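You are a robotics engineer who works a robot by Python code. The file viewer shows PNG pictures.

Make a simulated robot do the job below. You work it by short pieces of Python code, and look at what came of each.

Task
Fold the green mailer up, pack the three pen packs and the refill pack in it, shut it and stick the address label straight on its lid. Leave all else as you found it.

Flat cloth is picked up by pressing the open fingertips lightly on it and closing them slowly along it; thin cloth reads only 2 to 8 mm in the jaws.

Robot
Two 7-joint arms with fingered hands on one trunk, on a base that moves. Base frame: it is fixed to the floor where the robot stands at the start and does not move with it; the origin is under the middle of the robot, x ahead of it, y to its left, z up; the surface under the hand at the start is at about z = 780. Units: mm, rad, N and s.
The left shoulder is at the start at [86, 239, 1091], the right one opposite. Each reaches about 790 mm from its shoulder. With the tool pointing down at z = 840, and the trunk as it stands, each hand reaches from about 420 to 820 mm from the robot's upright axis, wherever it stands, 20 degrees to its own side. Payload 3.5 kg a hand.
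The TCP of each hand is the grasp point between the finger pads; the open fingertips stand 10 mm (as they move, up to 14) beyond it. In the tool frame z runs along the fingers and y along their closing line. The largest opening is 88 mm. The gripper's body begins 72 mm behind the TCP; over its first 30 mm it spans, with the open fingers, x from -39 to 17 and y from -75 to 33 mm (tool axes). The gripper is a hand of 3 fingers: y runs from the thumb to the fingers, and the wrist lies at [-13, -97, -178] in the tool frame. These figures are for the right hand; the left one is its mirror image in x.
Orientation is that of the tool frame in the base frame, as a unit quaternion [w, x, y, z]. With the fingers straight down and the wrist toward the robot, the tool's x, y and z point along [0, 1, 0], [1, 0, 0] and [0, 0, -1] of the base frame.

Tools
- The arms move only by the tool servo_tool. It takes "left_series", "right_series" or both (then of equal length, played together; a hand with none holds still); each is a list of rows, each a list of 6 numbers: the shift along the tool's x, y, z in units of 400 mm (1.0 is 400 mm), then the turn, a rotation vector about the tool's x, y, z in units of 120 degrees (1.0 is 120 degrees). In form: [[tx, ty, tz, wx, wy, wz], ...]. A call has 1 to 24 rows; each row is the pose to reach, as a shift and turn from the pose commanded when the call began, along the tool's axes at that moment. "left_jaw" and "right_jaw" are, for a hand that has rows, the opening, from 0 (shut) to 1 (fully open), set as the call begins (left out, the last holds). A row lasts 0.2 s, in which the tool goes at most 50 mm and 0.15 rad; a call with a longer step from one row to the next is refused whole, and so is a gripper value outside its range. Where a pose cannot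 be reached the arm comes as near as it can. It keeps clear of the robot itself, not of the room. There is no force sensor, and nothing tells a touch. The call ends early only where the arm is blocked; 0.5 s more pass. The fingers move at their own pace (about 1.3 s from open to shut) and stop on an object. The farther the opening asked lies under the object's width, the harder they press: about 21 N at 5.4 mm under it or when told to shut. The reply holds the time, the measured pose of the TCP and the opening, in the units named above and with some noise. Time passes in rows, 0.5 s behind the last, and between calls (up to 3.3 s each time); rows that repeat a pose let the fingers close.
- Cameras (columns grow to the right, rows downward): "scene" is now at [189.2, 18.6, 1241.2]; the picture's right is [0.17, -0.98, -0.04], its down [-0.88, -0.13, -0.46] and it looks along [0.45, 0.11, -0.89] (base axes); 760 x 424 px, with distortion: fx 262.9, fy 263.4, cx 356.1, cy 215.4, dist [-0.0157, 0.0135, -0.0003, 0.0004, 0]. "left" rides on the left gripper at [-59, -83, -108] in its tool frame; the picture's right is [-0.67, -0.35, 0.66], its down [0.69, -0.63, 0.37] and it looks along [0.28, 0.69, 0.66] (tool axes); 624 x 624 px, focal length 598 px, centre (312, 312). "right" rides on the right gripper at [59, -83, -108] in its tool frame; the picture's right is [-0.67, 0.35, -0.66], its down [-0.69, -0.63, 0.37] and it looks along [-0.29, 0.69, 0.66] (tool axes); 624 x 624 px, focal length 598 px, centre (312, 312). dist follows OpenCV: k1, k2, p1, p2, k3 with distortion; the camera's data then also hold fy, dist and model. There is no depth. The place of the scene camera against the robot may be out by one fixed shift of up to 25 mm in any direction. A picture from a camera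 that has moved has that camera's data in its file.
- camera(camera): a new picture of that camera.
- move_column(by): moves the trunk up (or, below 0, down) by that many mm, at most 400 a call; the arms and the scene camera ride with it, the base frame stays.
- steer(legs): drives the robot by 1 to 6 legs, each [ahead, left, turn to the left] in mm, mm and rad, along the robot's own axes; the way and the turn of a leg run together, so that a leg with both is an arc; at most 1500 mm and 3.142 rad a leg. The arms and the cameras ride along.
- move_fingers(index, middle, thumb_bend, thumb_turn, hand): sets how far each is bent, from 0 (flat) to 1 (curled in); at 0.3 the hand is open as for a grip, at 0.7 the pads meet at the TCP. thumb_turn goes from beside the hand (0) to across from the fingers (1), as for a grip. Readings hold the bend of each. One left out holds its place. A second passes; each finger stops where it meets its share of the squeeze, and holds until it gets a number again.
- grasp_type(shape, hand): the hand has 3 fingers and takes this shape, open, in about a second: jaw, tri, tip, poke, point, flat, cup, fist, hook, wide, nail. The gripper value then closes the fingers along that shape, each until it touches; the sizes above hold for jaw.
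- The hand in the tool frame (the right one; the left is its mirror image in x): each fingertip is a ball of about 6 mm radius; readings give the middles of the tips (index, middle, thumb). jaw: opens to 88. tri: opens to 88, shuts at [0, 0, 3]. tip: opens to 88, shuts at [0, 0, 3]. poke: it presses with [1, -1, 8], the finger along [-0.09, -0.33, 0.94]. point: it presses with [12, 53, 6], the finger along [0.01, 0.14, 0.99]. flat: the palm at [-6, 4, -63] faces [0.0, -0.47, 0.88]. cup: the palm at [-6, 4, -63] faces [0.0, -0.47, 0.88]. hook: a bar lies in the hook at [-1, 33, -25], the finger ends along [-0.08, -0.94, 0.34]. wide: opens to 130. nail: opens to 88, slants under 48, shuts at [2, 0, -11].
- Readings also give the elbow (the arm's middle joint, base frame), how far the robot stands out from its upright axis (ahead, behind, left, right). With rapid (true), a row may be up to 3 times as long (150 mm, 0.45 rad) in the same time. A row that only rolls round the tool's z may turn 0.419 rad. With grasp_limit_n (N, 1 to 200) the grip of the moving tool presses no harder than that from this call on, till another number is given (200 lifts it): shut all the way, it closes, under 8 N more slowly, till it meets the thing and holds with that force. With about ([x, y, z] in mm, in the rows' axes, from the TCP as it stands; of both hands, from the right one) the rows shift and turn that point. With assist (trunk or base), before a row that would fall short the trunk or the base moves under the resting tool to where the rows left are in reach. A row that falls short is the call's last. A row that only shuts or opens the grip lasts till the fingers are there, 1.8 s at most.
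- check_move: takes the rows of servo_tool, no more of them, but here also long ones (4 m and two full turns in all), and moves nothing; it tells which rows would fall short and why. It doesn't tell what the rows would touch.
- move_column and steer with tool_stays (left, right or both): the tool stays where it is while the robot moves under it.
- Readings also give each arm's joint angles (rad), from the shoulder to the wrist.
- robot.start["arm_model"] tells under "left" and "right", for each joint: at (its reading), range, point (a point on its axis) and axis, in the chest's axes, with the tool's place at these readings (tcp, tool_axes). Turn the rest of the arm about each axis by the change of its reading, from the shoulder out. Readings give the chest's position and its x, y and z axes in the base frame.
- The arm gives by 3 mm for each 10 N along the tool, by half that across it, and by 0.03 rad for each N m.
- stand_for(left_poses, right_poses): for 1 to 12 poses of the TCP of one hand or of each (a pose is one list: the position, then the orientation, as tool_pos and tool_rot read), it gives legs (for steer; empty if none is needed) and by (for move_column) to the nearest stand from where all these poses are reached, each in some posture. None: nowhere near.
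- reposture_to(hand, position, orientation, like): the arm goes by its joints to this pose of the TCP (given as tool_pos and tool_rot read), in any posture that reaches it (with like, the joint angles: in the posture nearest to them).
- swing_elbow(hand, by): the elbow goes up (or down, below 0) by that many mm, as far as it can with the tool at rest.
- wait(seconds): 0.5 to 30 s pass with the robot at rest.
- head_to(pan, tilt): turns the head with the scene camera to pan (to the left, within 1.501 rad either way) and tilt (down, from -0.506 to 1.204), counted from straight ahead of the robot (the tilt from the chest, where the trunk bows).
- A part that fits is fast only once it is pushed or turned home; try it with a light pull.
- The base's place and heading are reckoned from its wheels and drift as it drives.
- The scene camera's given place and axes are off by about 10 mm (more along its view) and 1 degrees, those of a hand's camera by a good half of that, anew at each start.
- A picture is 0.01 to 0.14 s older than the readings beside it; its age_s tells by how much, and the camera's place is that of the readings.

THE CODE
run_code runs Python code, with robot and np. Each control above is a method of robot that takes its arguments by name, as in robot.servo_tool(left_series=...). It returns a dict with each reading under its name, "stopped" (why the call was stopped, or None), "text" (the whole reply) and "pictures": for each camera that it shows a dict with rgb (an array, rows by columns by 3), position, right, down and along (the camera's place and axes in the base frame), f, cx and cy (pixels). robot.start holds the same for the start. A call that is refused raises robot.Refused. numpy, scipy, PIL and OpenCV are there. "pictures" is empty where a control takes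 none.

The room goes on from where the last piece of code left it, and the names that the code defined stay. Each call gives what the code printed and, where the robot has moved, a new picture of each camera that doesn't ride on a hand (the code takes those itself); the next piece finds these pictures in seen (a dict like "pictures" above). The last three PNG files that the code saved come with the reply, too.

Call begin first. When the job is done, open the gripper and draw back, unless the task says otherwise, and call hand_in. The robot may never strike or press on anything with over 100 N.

Request:
begin()

```text
The code runs in /workdir/runs/start0.
time: 0.0
left_tool_pos: [415.1, 291.9, 1057.6]
left_tool_rot: [-0.001, 0.707, 0.707, -0.001]
left_finger_gap: 87.5
left_shape: jaw
left_bend: [0.3, 0.3, 0.3, 0.97]
left_fingertips: [[-4.9, 49.1, 2.1], [8.9, 50.1, 3.2], [-0.3, -50.1, 0.7]]
left_joint angles: [0.796, 1.716, -0.023, 2.353, 2.079, -1.773, 1.548]
left_elbow: [154.6, 525.5, 1155.9]
right_tool_pos: [456.8, -98.7, 1078.2]
right_tool_rot: [-0.001, 0.707, 0.707, 0.0]
right_finger_gap: 87.7
right_shape: jaw
right_bend: [0.3, 0.3, 0.3, 0.97]
right_fingertips: [[4.8, 49.3, 2.7], [-9.6, 50.2, 2.5], [-0.2, -50.7, 0.5]]
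right_joint angles: [2.129, 1.159, -1.325, 2.182, 2.026, -1.815, 2.087]
right_elbow: [308.1, -395.3, 1250.3]
trunk travel left (down, up): [-175.0, 280.0]
robot x, y, heading: [1.5, -0.6, -0.005]
stands out: [520.0, 230.0, 594.0, 457.0]
chest position: [35.3, 0.4, 1094.4]
chest axes: [[0.9782, -0.0002, -0.2079], [0.0, 1.0, -0.0007], [0.2079, 0.0007, 0.9782]]
head pan, tilt: [0.175, 0.887]
at 0 s; pictures: scene
```

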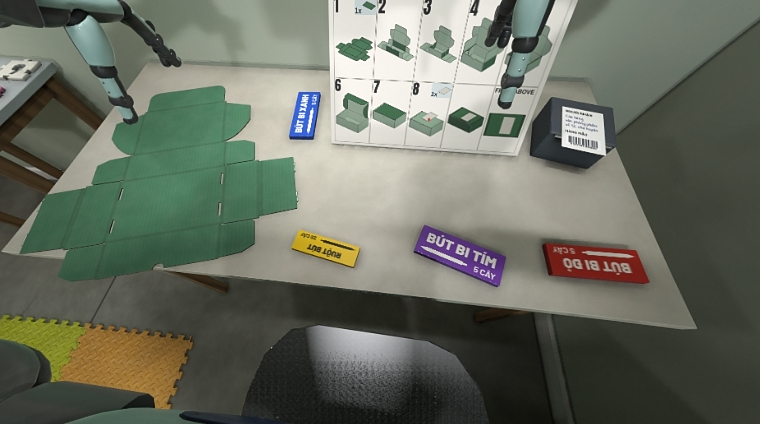

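```python
import cv2, json, os
from PIL import Image
print(os.getcwd())
st=robot.start
print(st.keys())
print(json.dumps(st['arm_model'],default=str)[:4000])
p=st['pictures']['scene']
print({k:v for k,v in p.items() if k!='rgb'})
def save(img,name,scale=1,crop=None):
    if crop is not None:
        x0,y0,x1,y1=crop
        img=img[y0:y1,x0:x1]
    if scale!=1:
        img=cv2.resize(img,None,fx=scale,fy=scale,interpolation=cv2.INTER_CUBIC)
    Image.fromarray(img).save(name)
save(p['rgb'],'a.png',2)
l=robot.camera(camera='left')
r=robot.camera(camera='right')
print(l['text'])
save(l['pictures']['left']['rgb'],'l.png')
save(r['pictures']['right']['rgb'],'r.png')
```

```text
/workdir/runs/start0
dict_keys(['stopped', 'text', 'time', 'left_tool_pos', 'left_tool_rot', 'left_finger_gap', 'left_shape', 'left_bend', 'left_fingertips', 'left_joint angles', 'left_elbow', 'right_tool_pos', 'right_tool_rot', 'right_finger_gap', 'right_shape', 'right_bend', 'right_fingertips', 'right_joint angles', 'right_elbow', 'trunk travel left (down, up)', 'robot x, y, heading', 'stands out', 'chest position', 'chest axes', 'head pan, tilt', 'pictures', 'arm_model'])
{"left": {"at": [0.79674, 1.71496, -0.02234, 2.35201, 2.07869, -1.77343, 1.54828], "range": [[-1.15192, 2.96706], [-0.40143, 2.56563], [-2.56563, 2.56563], [0.03491, 2.51327], [-2.86234, 2.86234], [-2.86234, 2.86234], [-3.00197, 3.00197]], "point": [[36.4, 172.2, 0.8], [50.6, 237.8, 6.6], [60.6, 326.0, 23.7], [104.4, 525.6, 83.0], [160.4, 464.8, 131.7], [243.6, 302.2, 198.2], [285.2, 302.2, 162.2]], "axis": [[0.0011, -0.9551, -0.2962], [0.697, -0.2117, 0.6851], [-0.1102, -0.9757, -0.1893], [0.6928, 0.0612, -0.7185], [-0.4285, 0.8364, -0.3419], [-0.945, -0.0196, -0.3266], [-0.7557, -0.0006, 0.655]], "slides": [false, false, false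, false, false, false, false], "tcp": [375.6, 289.7, 44.6], "tool_axes": [[-0.0003, 1.0, 0.0007], [0.9778, 0.0001, 0.2093], [0.2093, 0.0007, -0.9778]]}, "right": {"at": [2.12965, 1.15942, -1.3254, 2.18253, 2.02668, -1.81497, 2.08794], "range": [[-1.15192, 2.96706], [-0.40143, 2.56563], [-2.56563, 2.56563], [0.03491, 2.51327], [-2.86234, 2.86234], [-2.86234, 2.86234], [-3.00197, 3.00197]], "point": [[36.5, -173.8, 0.6], [53.3, -232.2, 29.7], [103.1, -288.4, 79.9], [233.7, -396.9, 208.1], [262.9, -307.5, 227.2], [279.7, -113.8, 226.2], [321.3, -113.8, 190.2]], "axis": [[-0.0008, -0.9556, 0.2948], [0.5328, -0.2499, -0.8085], [0.5519, -0.6216, 0.5558], [-0.6726, 0.0621, 0.7374], [0.0866, 0.9962, -0.0049], [0.8711, 0.4275, 0.2416], [0.7557, 0.0003, -0.6549]], "slides": [false, false, false, false, false, false, false], "tcp": [411.7, -101.0, 72.7], "tool_axes": [[0.0004, 1.0, 0.0009], [0.9778, -0.0006, 0.2094], [0.2094, 0.0008, -0.9778]]}}
{'position': array([ 189.2,   18.6, 1241.2]), 'right': array([ 0.1697, -0.9849, -0.0353]), 'down': array([-0.8775, -0.1347, -0.4602]), 'along': array([ 0.4485,  0.1091, -0.8871]), 'f': 262.9, 'cx': 356.1, 'cy': 215.4, 'fy': 263.4, 'dist': array([-0.0157,  0.0135, -0.0003,  0.0004,  0.    ]), 'model': 'radial', 'age_s': 0.034}
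taken
at 0 s; pictures: a.png, l.png, r.png
```

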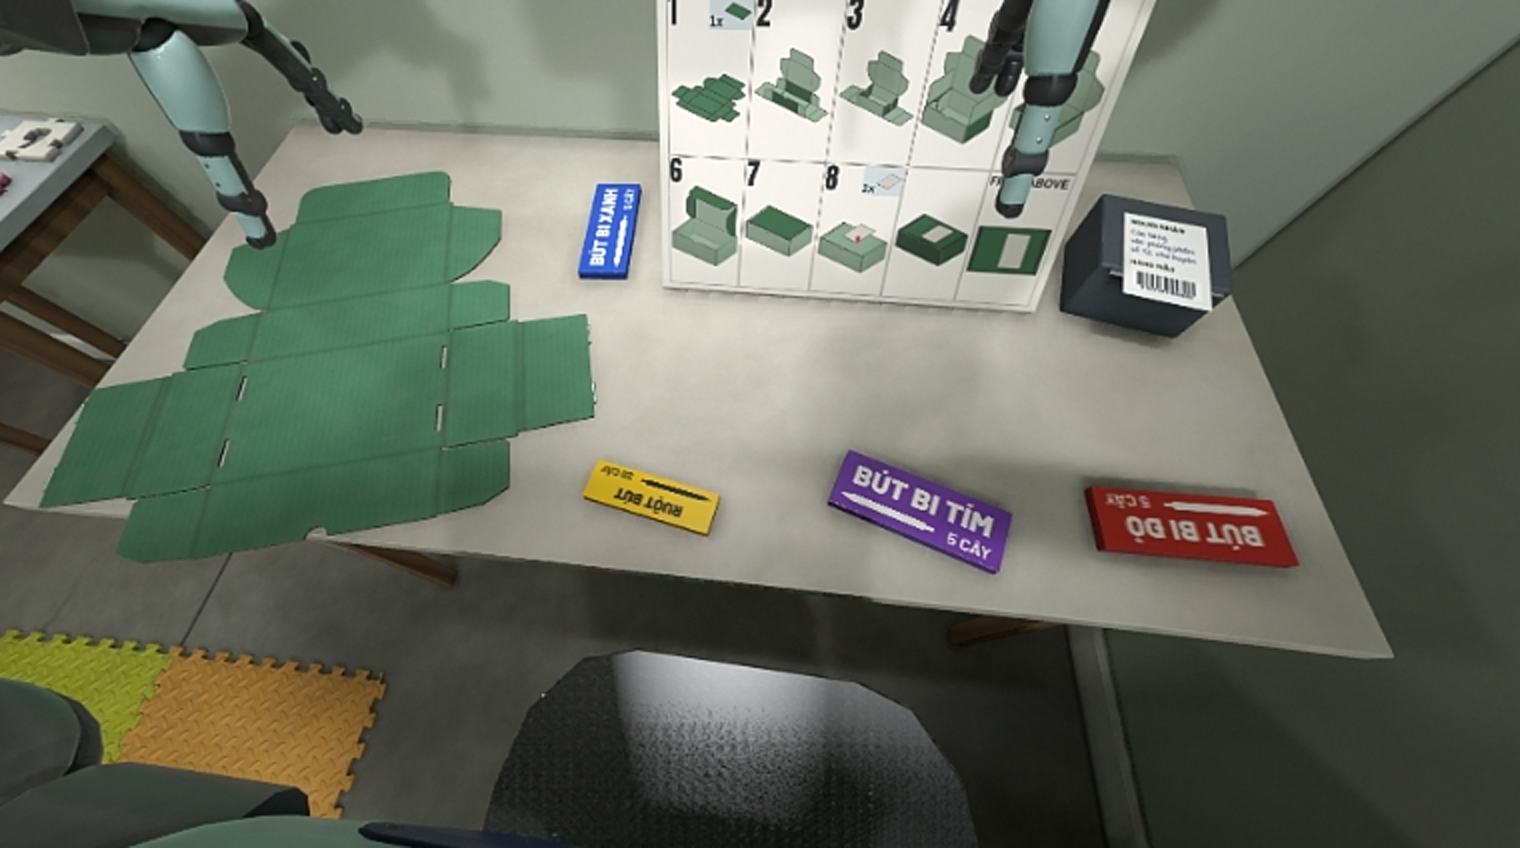

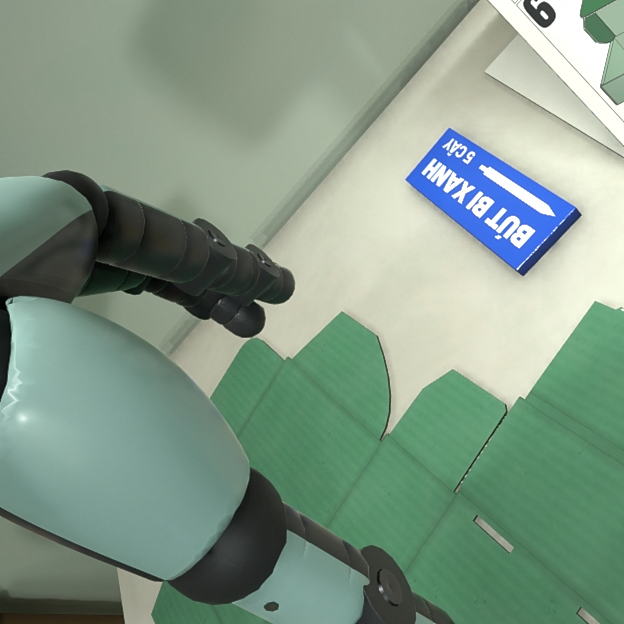

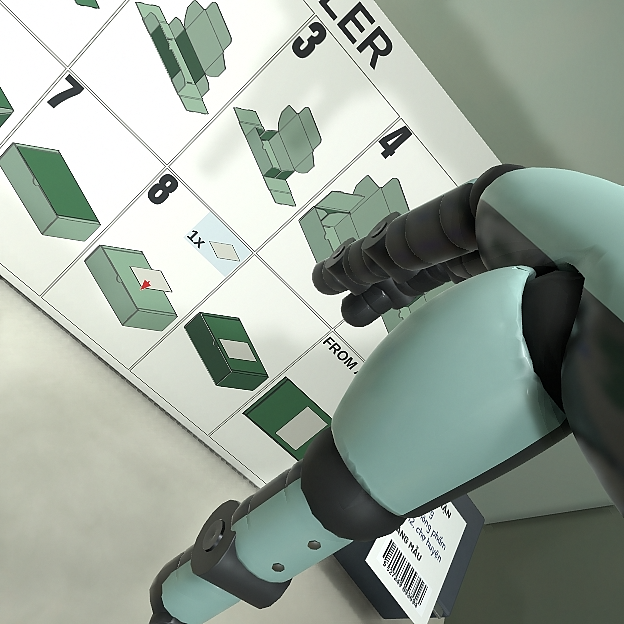

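```python
lib = r'''
import numpy as np, cv2, json, pickle
from PIL import Image
from scipy.spatial.transform import Rotation as Rot, Slerp
np.set_printoptions(precision=3,suppress=True,linewidth=160)
def q2R(q): return Rot.from_quat([q[1],q[2],q[3],q[0]]).as_matrix()
def R2q(R):
    q=Rot.from_matrix(R).as_quat(); return [float(q[3]),float(q[0]),float(q[1]),float(q[2])]
def save(img,name,scale=1,crop=None):
    if crop is not None:
        x0,y0,x1,y1=[int(c) for c in crop]
        img=img[max(y0,0):y1,max(x0,0):x1]
    if scale!=1:
        img=cv2.resize(img,None,fx=scale,fy=scale,interpolation=cv2.INTER_CUBIC)
    Image.fromarray(np.ascontiguousarray(img)).save(name)
def camK(p):
    K=np.array([[p['f'],0,p['cx']],[0,p.get('fy',p['f']),p['cy']],[0,0,1.]])
    d=np.array(p.get('dist',[0,0,0,0,0]),float)
    R=np.array([p['right'],p['down'],p['along']],float)
    U,_,Vt=np.linalg.svd(R); R=U@Vt
    return K,d,R,np.array(p['position'],float)
def proj(p,X):
    K,d,R,c=camK(p); X=np.atleast_2d(np.array(X,float))
    Y=(X-c)@R.T
    uv,_=cv2.projectPoints(Y,np.zeros(3),np.zeros(3),K,d)
    return uv.reshape(-1,2)
def rays(p,uv):
    K,d,R,c=camK(p); uv=np.atleast_2d(np.array(uv,float))
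    n=cv2.undistortPoints(uv.reshape(-1,1,2),K,d).reshape(-1,2)
    v=np.c_[n,np.ones(len(n))]@R
    return c,v/np.linalg.norm(v,axis=1)[:,None]
def onz(p,uv,z):
    c,v=rays(p,uv); t=(z-c[2])/v[:,2]; return c+v*t[:,None]
def tri(obs):
    A=np.zeros((3,3));b=np.zeros(3);L=[]
    for p,uv in obs:
        c,v=rays(p,uv);v=v[0];M=np.eye(3)-np.outer(v,v);A+=M;b+=M@c;L.append((c,M))
    X=np.linalg.solve(A,b)
    return X,[float(np.linalg.norm(M@(X-c))) for c,M in L]
def ortho(p,x0,x1,y0,y1,z,s=2.0,grid=50):
    # top view: up = +x, left=+y
    xs=np.arange(x1,x0,-1/s); ys=np.arange(y1,y0,-1/s)
    XX,YY=np.meshgrid(xs,ys,indexing='ij')
    P=np.c_[XX.ravel(),YY.ravel(),np.full(XX.size,z)]
    K,d,R,c=camK(p); Y=(P-c)@R.T
    zz=np.maximum(Y[:,2],1e-3); a=Y[:,0]/zz;b=Y[:,1]/zz;r2=np.minimum(a*a+b*b,9)
    k=1+d[0]*r2+d[1]*r2*r2+d[4]*r2**3
    u=K[0,0]*(a*k+2*d[2]*a*b+d[3]*(r2+2*a*a))+K[0,2]; v=K[1,1]*(b*k+d[2]*(r2+2*b*b)+2*d[3]*a*b)+K[1,2]
    im=cv2.remap(p['rgb'],u.reshape(XX.shape).astype(np.float32),v.reshape(XX.shape).astype(np.float32),cv2.INTER_CUBIC)
    if grid:
        ov=im.copy()
        for x in np.arange(np.ceil(x0/grid)*grid,x1,grid):
            r=int(round((x1-x)*s)); cv2.line(ov,(0,r),(im.shape[1],r),(255,255,0),1)
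        for y in np.arange(np.ceil(y0/grid)*grid,y1,grid):
            cc=int(round((y1-y)*s)); cv2.line(ov,(cc,0),(cc,im.shape[0]),(255,255,0),1)
        im=cv2.addWeighted(im,0.7,ov,0.3,0)
        for x in np.arange(np.ceil(x0/grid)*grid,x1,grid):
            cv2.putText(im,str(int(x)),(2,int((x1-x)*s)-2),0,0.45,(255,0,0),1)
        for y in np.arange(np.ceil(y0/grid)*grid,y1,grid):
            cv2.putText(im,str(int(y)),(int((y1-y)*s)+2,12),0,0.45,(255,0,0),1)
    return im
'''
open('lib.py','w').write(lib)
exec(lib)
P0=robot.start['pictures']['scene']
L0=l['pictures']['left']; R0=r['pictures']['right']
print({k:v for k,v in L0.items() if k!='rgb'})
save(ortho(P0,200,850,-600,750,780,1.1),'o.png')
res=robot.head_to(pan=-0.15,tilt=0.45)
print(res['text'])
save(res['pictures']['scene']['rgb'],'a.png',2)
```

```text
{'position': array([ 333. ,  232.5, 1165. ]), 'right': array([-0.349, -0.67 , -0.655]), 'down': array([-0.629,  0.686, -0.365]), 'along': array([ 0.694,  0.285, -0.661]), 'f': 597.7, 'cx': 312.0, 'cy': 312.0, 'age_s': 0.048}
time: 1.3
left_tool_pos: [415.3, 291.9, 1057.7]
left_tool_rot: [-0.001, 0.707, 0.707, -0.002]
left_finger_gap: 87.5
left_shape: jaw
left_bend: [0.3, 0.3, 0.3, 0.97]
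left_fingertips: [[-4.9, 49.1, 2.1], [8.9, 50.1, 3.2], [-0.3, -50.1, 0.7]]
left_joint angles: [0.801, 1.714, -0.026, 2.351, 2.08, -1.773, 1.548]
left_elbow: [154.6, 525.5, 1155.9]
right_tool_pos: [457.2, -99.0, 1077.8]
right_tool_rot: [-0.001, 0.707, 0.707, -0.001]
right_finger_gap: 87.7
right_shape: jaw
right_bend: [0.3, 0.3, 0.3, 0.97]
right_fingertips: [[4.8, 49.3, 2.7], [-9.6, 50.2, 2.5], [-0.2, -50.7, 0.5]]
right_joint angles: [2.128, 1.159, -1.326, 2.182, 2.026, -1.815, 2.086]
right_elbow: [308.1, -395.3, 1250.3]
trunk travel left (down, up): [-175.0, 280.0]
robot x, y, heading: [1.5, -0.6, -0.005]
stands out: [521.0, 230.0, 594.0, 457.0]
chest position: [35.4, 0.4, 1094.4]
chest axes: [[0.9781, -0.0002, -0.2079], [0.0, 1.0, -0.0007], [0.2079, 0.0007, 0.9781]]
head pan, tilt: [-0.148, 0.449]
Traceback (most recent call last):
  File "code2", line 72, in <module>
    save(res['pictures']['scene']['rgb'],'a.png',2)
         ~~~~~~~~~~~~~~~^^^^^^^^^
KeyError: 'scene'
at 1 s; pictures: scene, o.png
```

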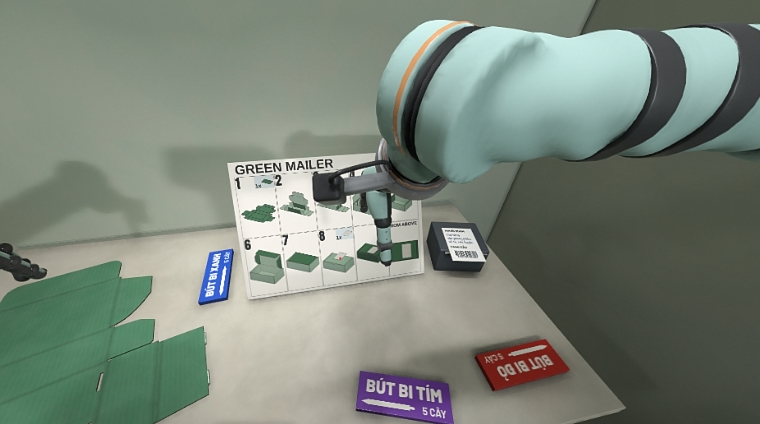

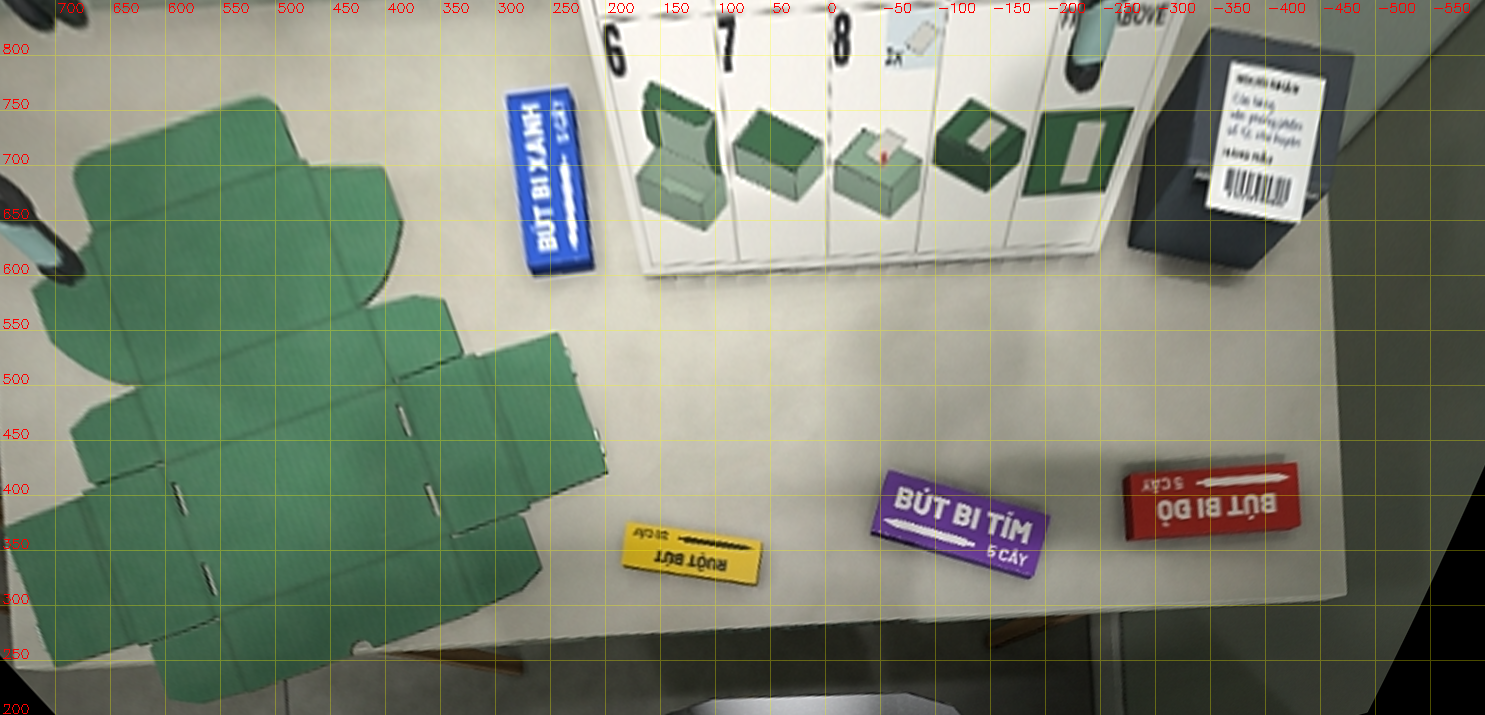

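```python
lib2 = r'''
S={}
CMD={}
def upd(res):
    for k,v in res.items():
        if k not in('pictures','text'): S[k]=v
    return res
def meas(h): return np.array(S[h+'_tool_pos'],float), q2R(S[h+'_tool_rot'])
def sync(h=None):
    for a in ([h] if h else ['left','right']): CMD[a]=meas(a)
def rel(p0,R0,p,R):
    return [float(x) for x in np.r_[R0.T@(np.array(p,float)-p0)/400, Rot.from_matrix(R0.T@R).as_rotvec()/np.deg2rad(120)]]
def interp(p0,R0,p1,R1,step=40,rstep=0.13,n=None):
    p1=np.array(p1,float)
    rv=Rot.from_matrix(R0.T@R1).as_rotvec()
    if n is None: n=max(1,int(np.ceil(max(np.linalg.norm(p1-p0)/step,np.linalg.norm(rv)/rstep))))
    return [(p0+(p1-p0)*k/n, R0@Rot.from_rotvec(rv*k/n).as_matrix()) for k in range(1,n+1)]
def path(h,wps,step=40,rstep=0.13):
    p,R=CMD[h]; out=[]
    for w in wps:
        p1=np.array(w[0],float); R1=w[1] if w[1] is not None else R
        out+=interp(p,R,p1,R1,w[2] if len(w)>2 else step,rstep); p,R=p1,R1
    return out
def report(hs=('left','right')):
    for h in hs:
        p,R=meas(h); cp,cR=CMD[h]
        print(h,'pos',p.round(1),'err',(p-cp).round(1),'rerr',Rot.from_matrix(R@cR.T).as_rotvec().round(3),'gap',S.get(h+'_finger_gap'),'t',S['time'])
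def play(L=None,Rr=None,ljaw=None,rjaw=None,quiet=False,**kw):
    seq={}
    if L: seq['left']=list(L)
    if Rr: seq['right']=list(Rr)
    n=max(len(v) for v in seq.values())
    for h in seq: seq[h]+= [seq[h][-1]]*(n-len(seq[h]))
    i=0;res=None
    while i<n:
        args=dict(kw)
        for h in seq:
            args[h+'_series']=[rel(*CMD[h],p,R) for p,R in seq[h][i:i+24]]
        if i==0:
            if ljaw is not None: args['left_jaw']=ljaw
            if rjaw is not None: args['right_jaw']=rjaw
        res=upd(robot.servo_tool(**args))
        if res['stopped']:
            print('STOPPED:',res['stopped']); 
            for h in seq: CMD[h]=seq[h][min(i+23,n-1)]
            report(seq.keys())
            for h in seq: sync(h)
            return res
        for h in seq: CMD[h]=seq[h][min(i+23,n-1)]
        i+=24
    if not quiet: report(seq.keys())
    return res
def go(h,p=None,R=None,jaw=None,step=40,rstep=0.13,**kw):
    if p is None: p=CMD[h][0]
    s=path(h,[(p,R)],step,rstep)
    return play(L=s,ljaw=jaw,**kw) if h=='left' else play(Rr=s,rjaw=jaw,**kw)
def gow(h,wps,jaw=None,step=40,rstep=0.13,**kw):
    s=path(h,wps,step,rstep)
    return play(L=s,ljaw=jaw,**kw) if h=='left' else play(Rr=s,rjaw=jaw,**kw)
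def chk(h,wps):
    p0,R0=CMD[h]; R=R0; rows=[]
    for w in wps:
        R=w[1] if w[1] is not None else R
        rows.append(rel(p0,R0,w[0],R))
    r=robot.check_move(**{h+'_series':rows}); print(r['text']); return r
def cam(c):
    return robot.camera(camera=c)['pictures'][c]
RD=np.array([[0,1,0],[1,0,0],[0,0,-1.]]).T
def rot(axis,deg):
    a={'x':[1,0,0],'y':[0,1,0],'z':[0,0,1]}[axis] if isinstance(axis,str) else axis
    a=np.array(a,float); return Rot.from_rotvec(a/np.linalg.norm(a)*np.deg2rad(deg)).as_matrix()
def frame(z,y):
    z=np.array(z,float);z/=np.linalg.norm(z);y=np.array(y,float);y-=z*(y@z);y/=np.linalg.norm(y)
    return np.c_[np.cross(y,z),y,z]
'''
open('lib2.py','w').write(lib2)
exec(lib2)
upd(res); sync()
P1=seen['scene']
print(P1['position'])
r=chk('right',[([420,-130,950],rot('y',-20)@RD)])
print(r.keys())
```

```text
[ 225.8  -18.  1285.6]
right hand would fall short: row 1 (row 1: joint 4 at its end (1 is at the shoulder); short by 56.0 mm and 0.14 rad; the last pose is in reach with the trunk moved by 50.0 mm; with assist the robot looks for a place from which the rows are in reach)
right fingertips at the last pose, as now bent (base frame): [[465.0, -126.0, 966.0], [466.0, -140.0, 966.0], [372.0, -131.0, 933.0]]
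dict_keys(['stopped', 'text', 'right hand would fall short', 'right fingertips at the last pose, as now bent (base frame)', 'pictures'])
at 1 s; pictures: scene
```

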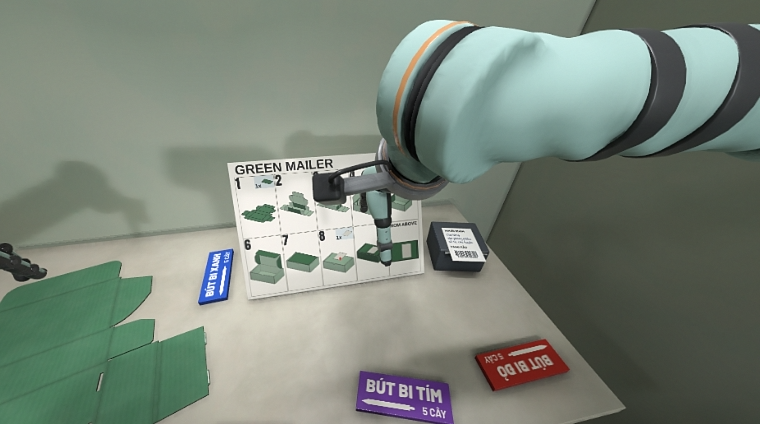

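```python
go('right',[500,-260,1040],RD)
a=cam('right')
go('right',[520,-120,1030],RD)
b=cam('right')
go('right',[520,-20,1030],RD)
c=cam('right')
def upright(p,scale=1.0,f=None,size=1000):
    # rotate the view about its axis so that world-up is up
    K,d,R,c=camK(p); a=R[2]; r=np.cross(a,[0,0,1.]); r/=np.linalg.norm(r); dn=np.cross(a,r)
    R2=np.array([r,dn,a]); f=K[0,0]*scale
    K2=np.array([[f,0,size/2],[0,f,size/2],[0,0,1]])
    H=K2@R2@R.T@np.linalg.inv(K)
    im=cv2.warpPerspective(p['rgb'],H,(size,size),flags=cv2.INTER_CUBIC)
    return dict(rgb=im,position=c,right=r,down=dn,along=a,f=f,cx=size/2,cy=size/2)
for n,p in zip('abc',(a,b,c)): save(upright(p,1.6,size=1400)['rgb'][:900],n+'.png')
```

```text
right pos [ 500.2 -261.7 1041.3] err [ 0.2 -1.7  1.3] rerr [0.    0.003 0.   ] gap 87.7 t 3.2
right pos [ 519.3 -121.7 1029.7] err [-0.7 -1.7 -0.3] rerr [0.    0.003 0.   ] gap 87.7 t 5.0
right pos [ 518.4  -21.1 1030.8] err [-1.6 -1.1  0.8] rerr [-0.003  0.    -0.003] gap 87.7 t 6.0
at 6 s; pictures: scene, a.png, b.png, c.png
```

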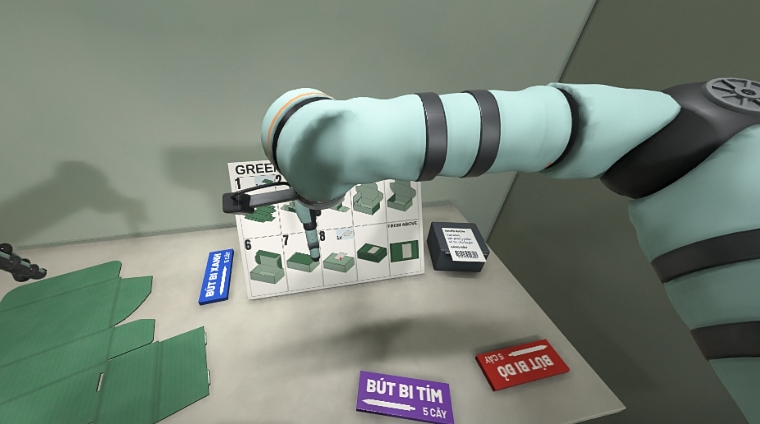

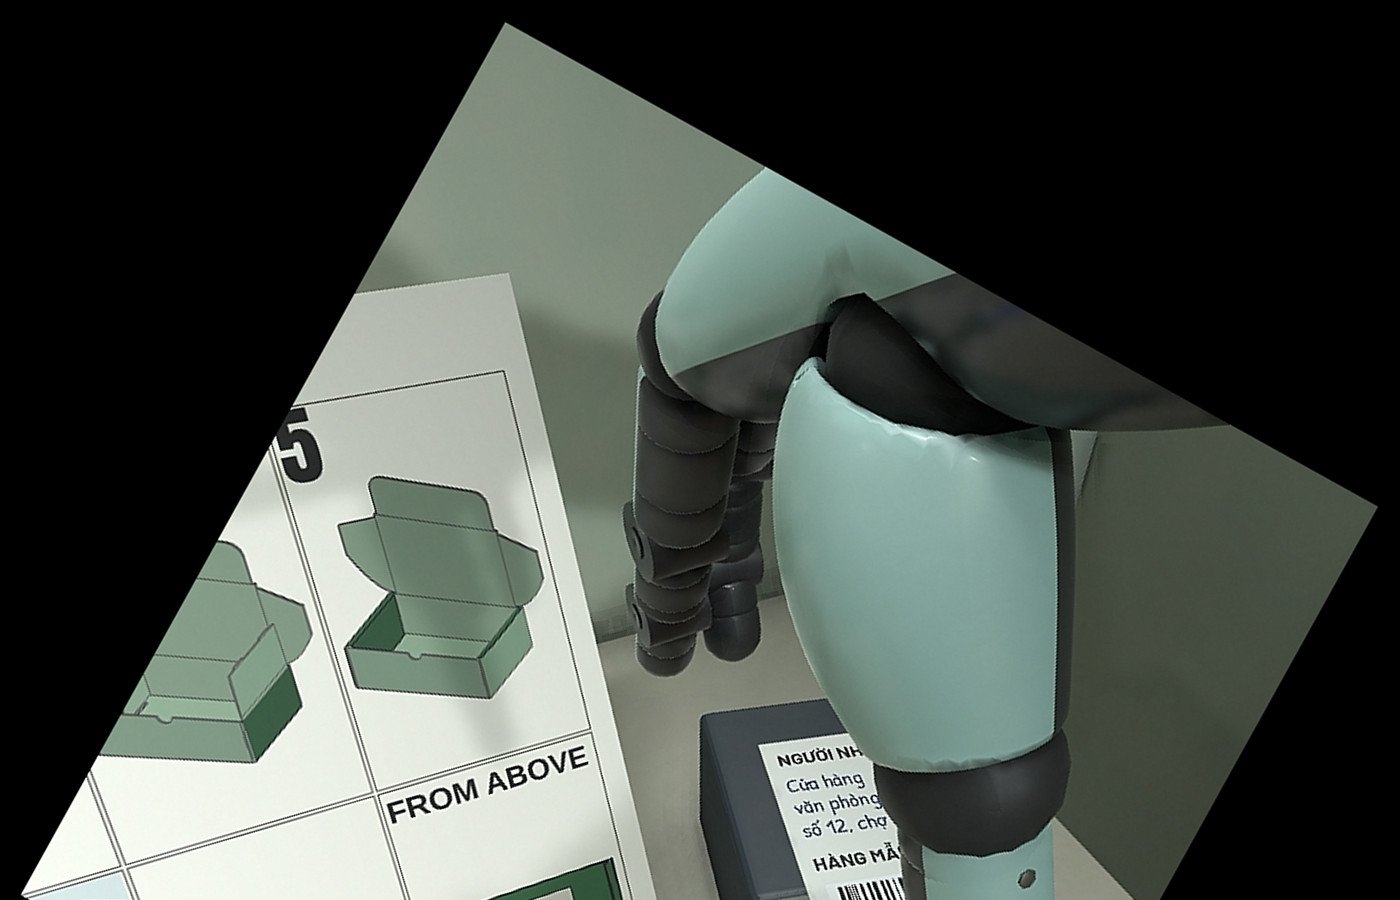

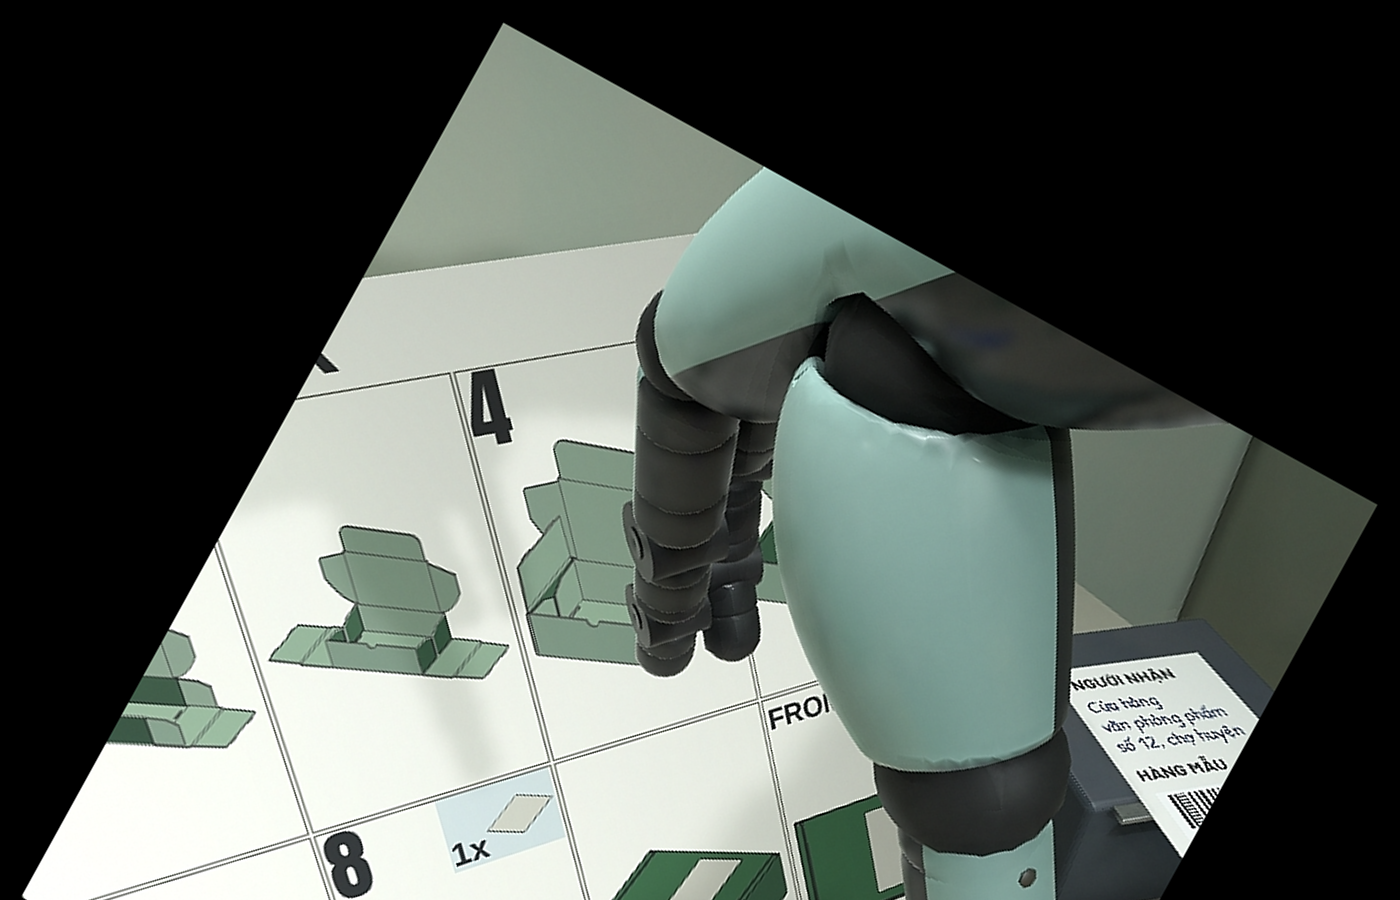

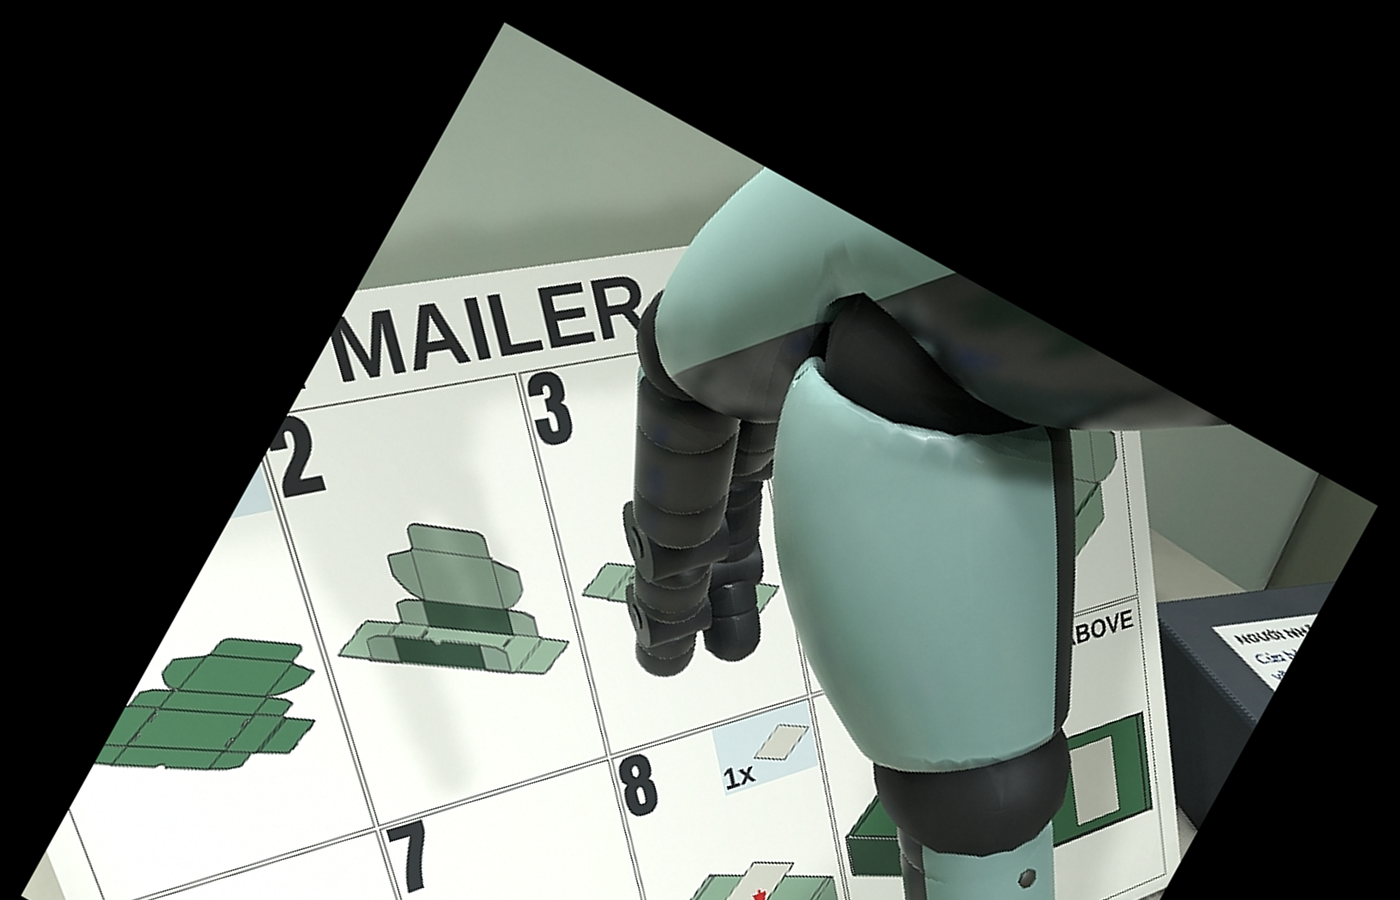

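```python
chk('right',[([500,20,950],RD),([500,-120,950],RD),([500,-270,950],RD)])
go('right',[500,30,950],RD)
a=cam('right')
go('right',[500,-130,950],RD)
b=cam('right')
go('right',[500,-270,950],RD)
c=cam('right')
for n,p in zip('abc',(a,b,c)): save(upright(p,1.6,size=1400)['rgb'][:1100],n+'.png')
BOARD=[a,b,c]
```

```text
every row is in reach
right fingertips at the last pose, as now bent (base frame): [[547.0, -266.0, 950.0], [548.0, -280.0, 949.0], [448.0, -271.0, 950.0]]
right pos [498.7  29.8 949.7] err [-1.3 -0.2 -0.3] rerr [-0.001 -0.001  0.   ] gap 87.7 t 7.0
right pos [ 498.  -129.7  950.5] err [-2.   0.3  0.5] rerr [ 0.001 -0.004 -0.   ] gap 87.7 t 8.3
right pos [ 497.1 -271.   953.3] err [-2.9 -1.   3.3] rerr [ 0.001 -0.004 -0.   ] gap 87.7 t 10.0
at 10 s; pictures: scene, a.png, b.png, c.png
```

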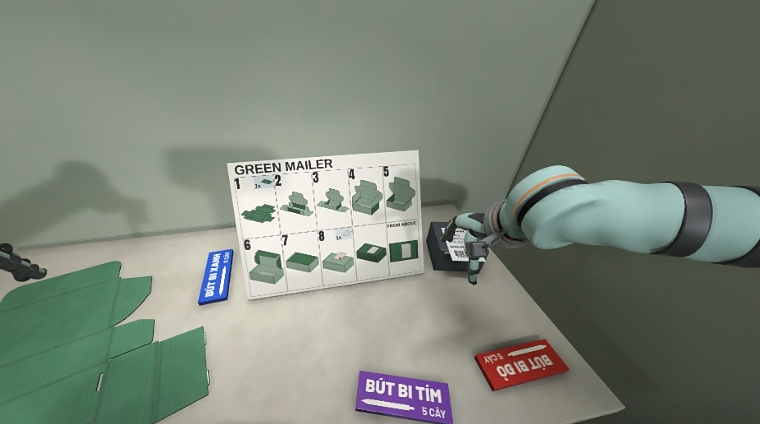

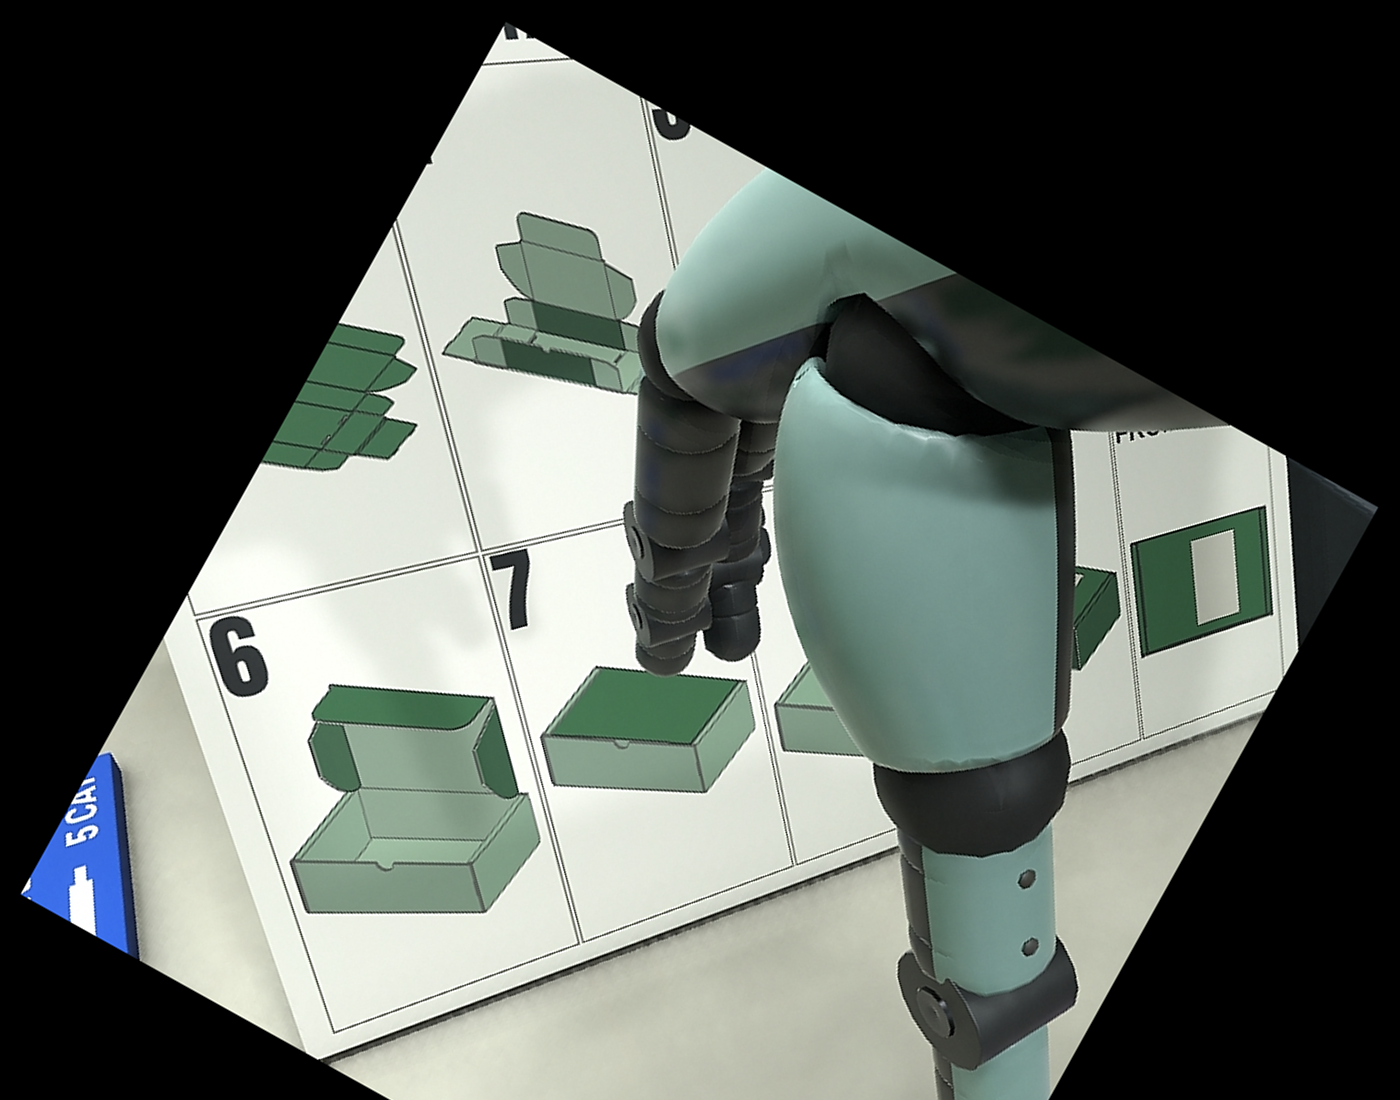

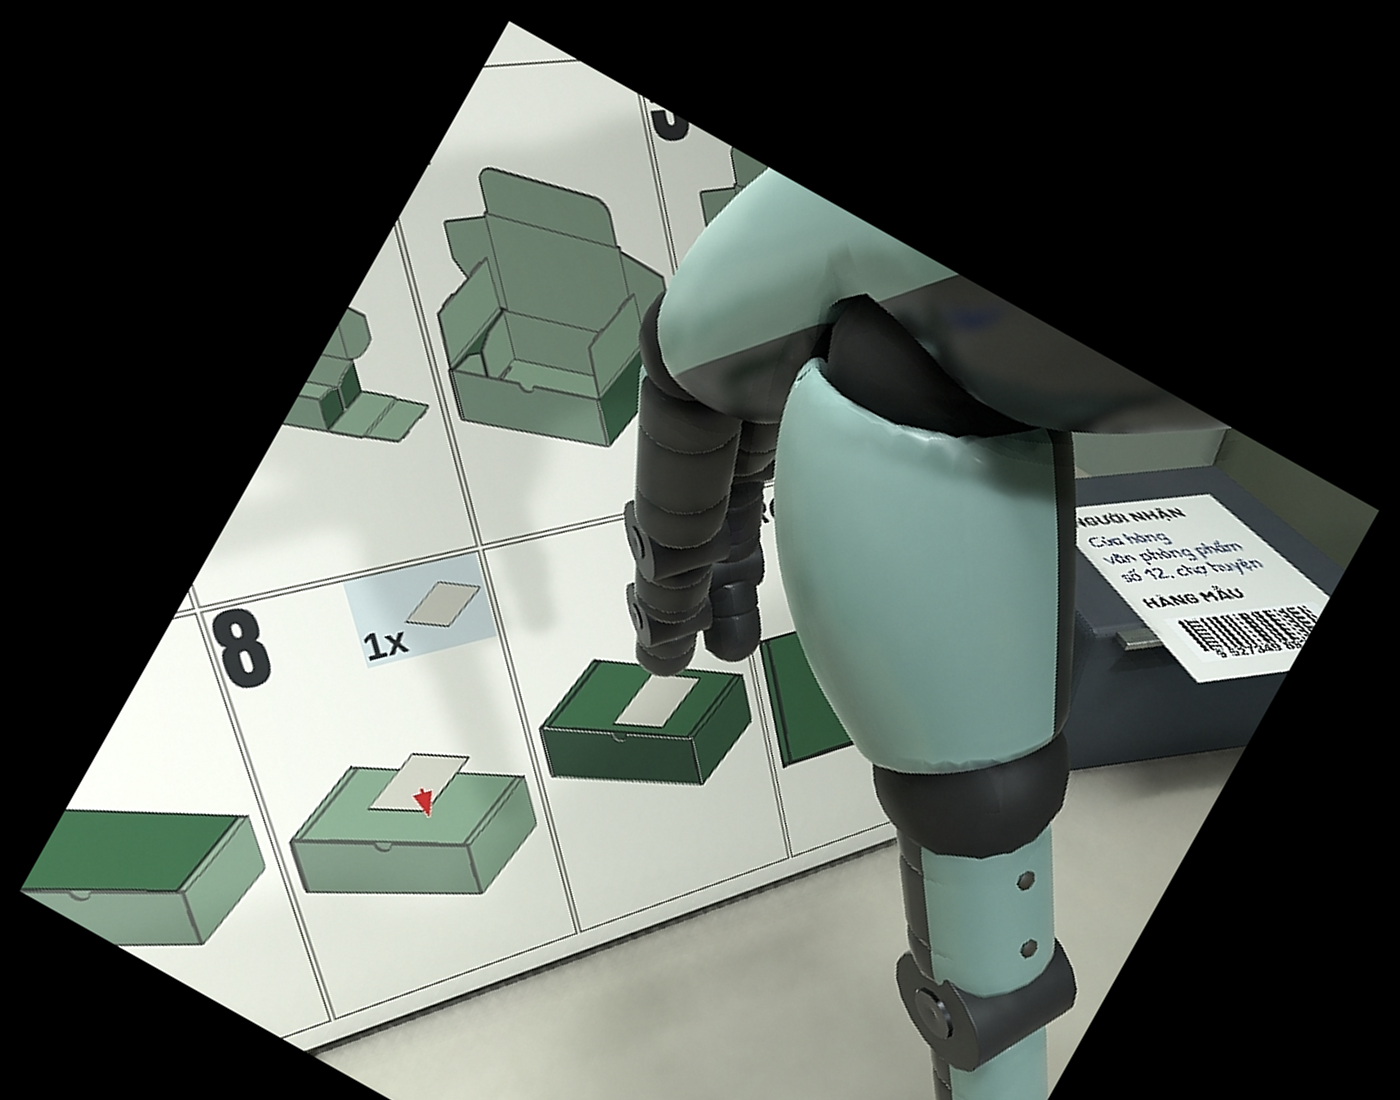

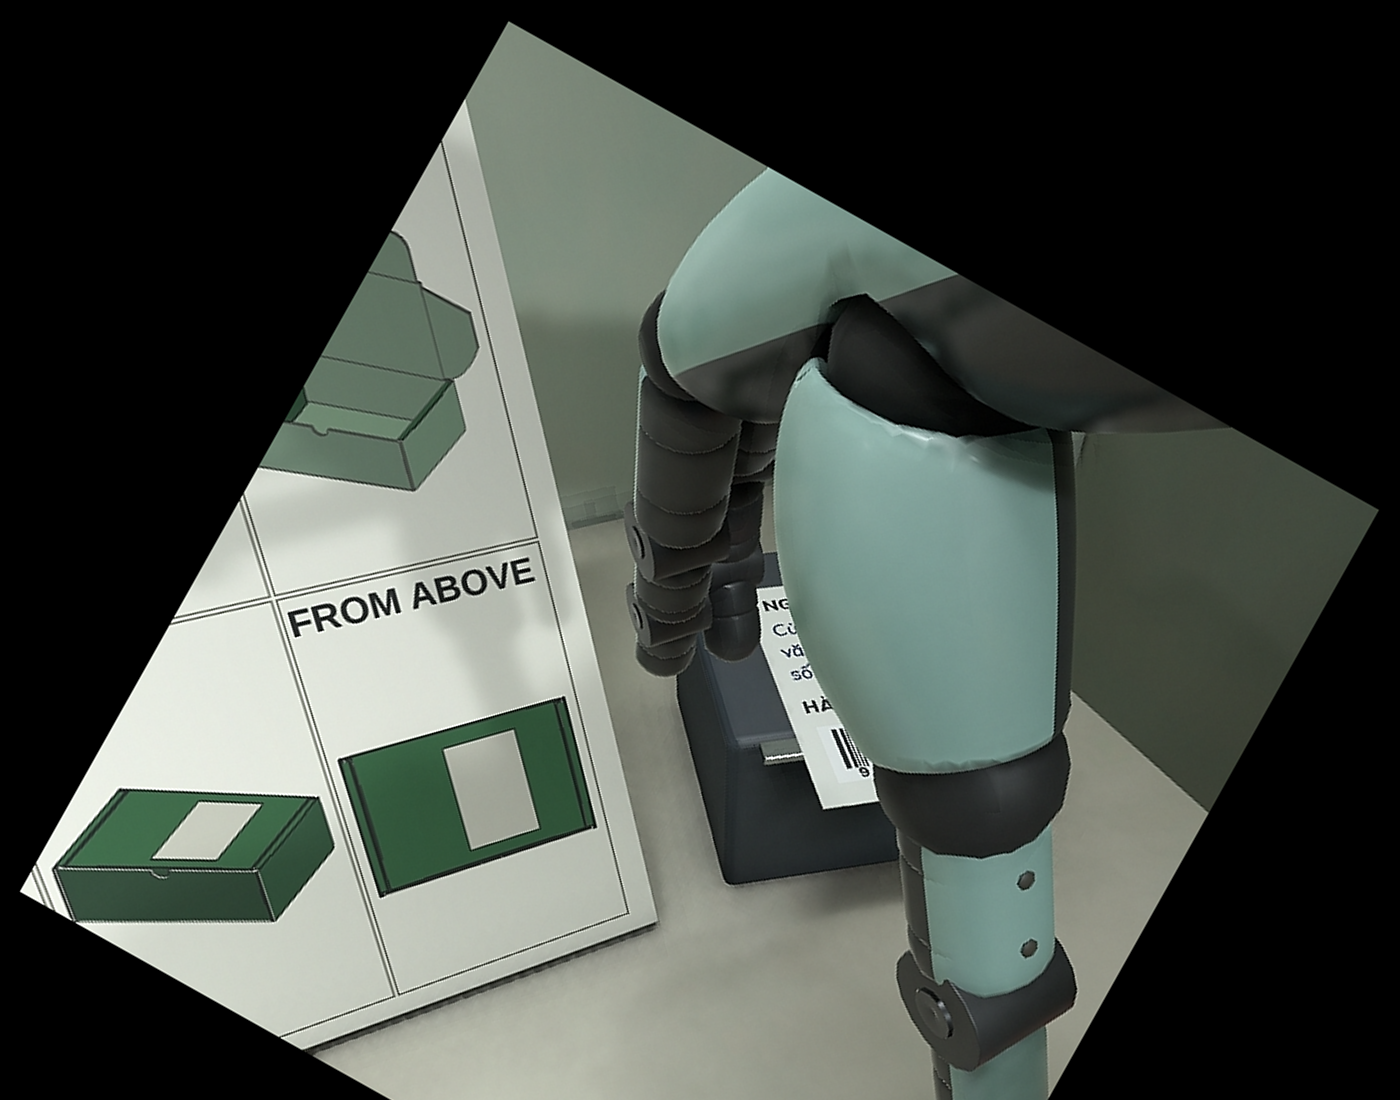

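```python
go('right',[480,-270,1040],RD)
upd(robot.head_to(pan=0.9,tilt=0.75))
a=cam('scene'); save(a['rgb'],'a.png',2)
upd(robot.head_to(pan=1.5,tilt=1.0))
b=cam('scene'); save(b['rgb'],'b.png',2)
upd(robot.head_to(pan=0.6,tilt=0.9))
PA,PB=a,b
```

```text
right pos [ 476.2 -269.  1044.6] err [-3.8  1.   4.6] rerr [ 0.001 -0.004 -0.   ] gap 87.7 t 11.1
at 16 s; pictures: scene, a.png, b.png
```

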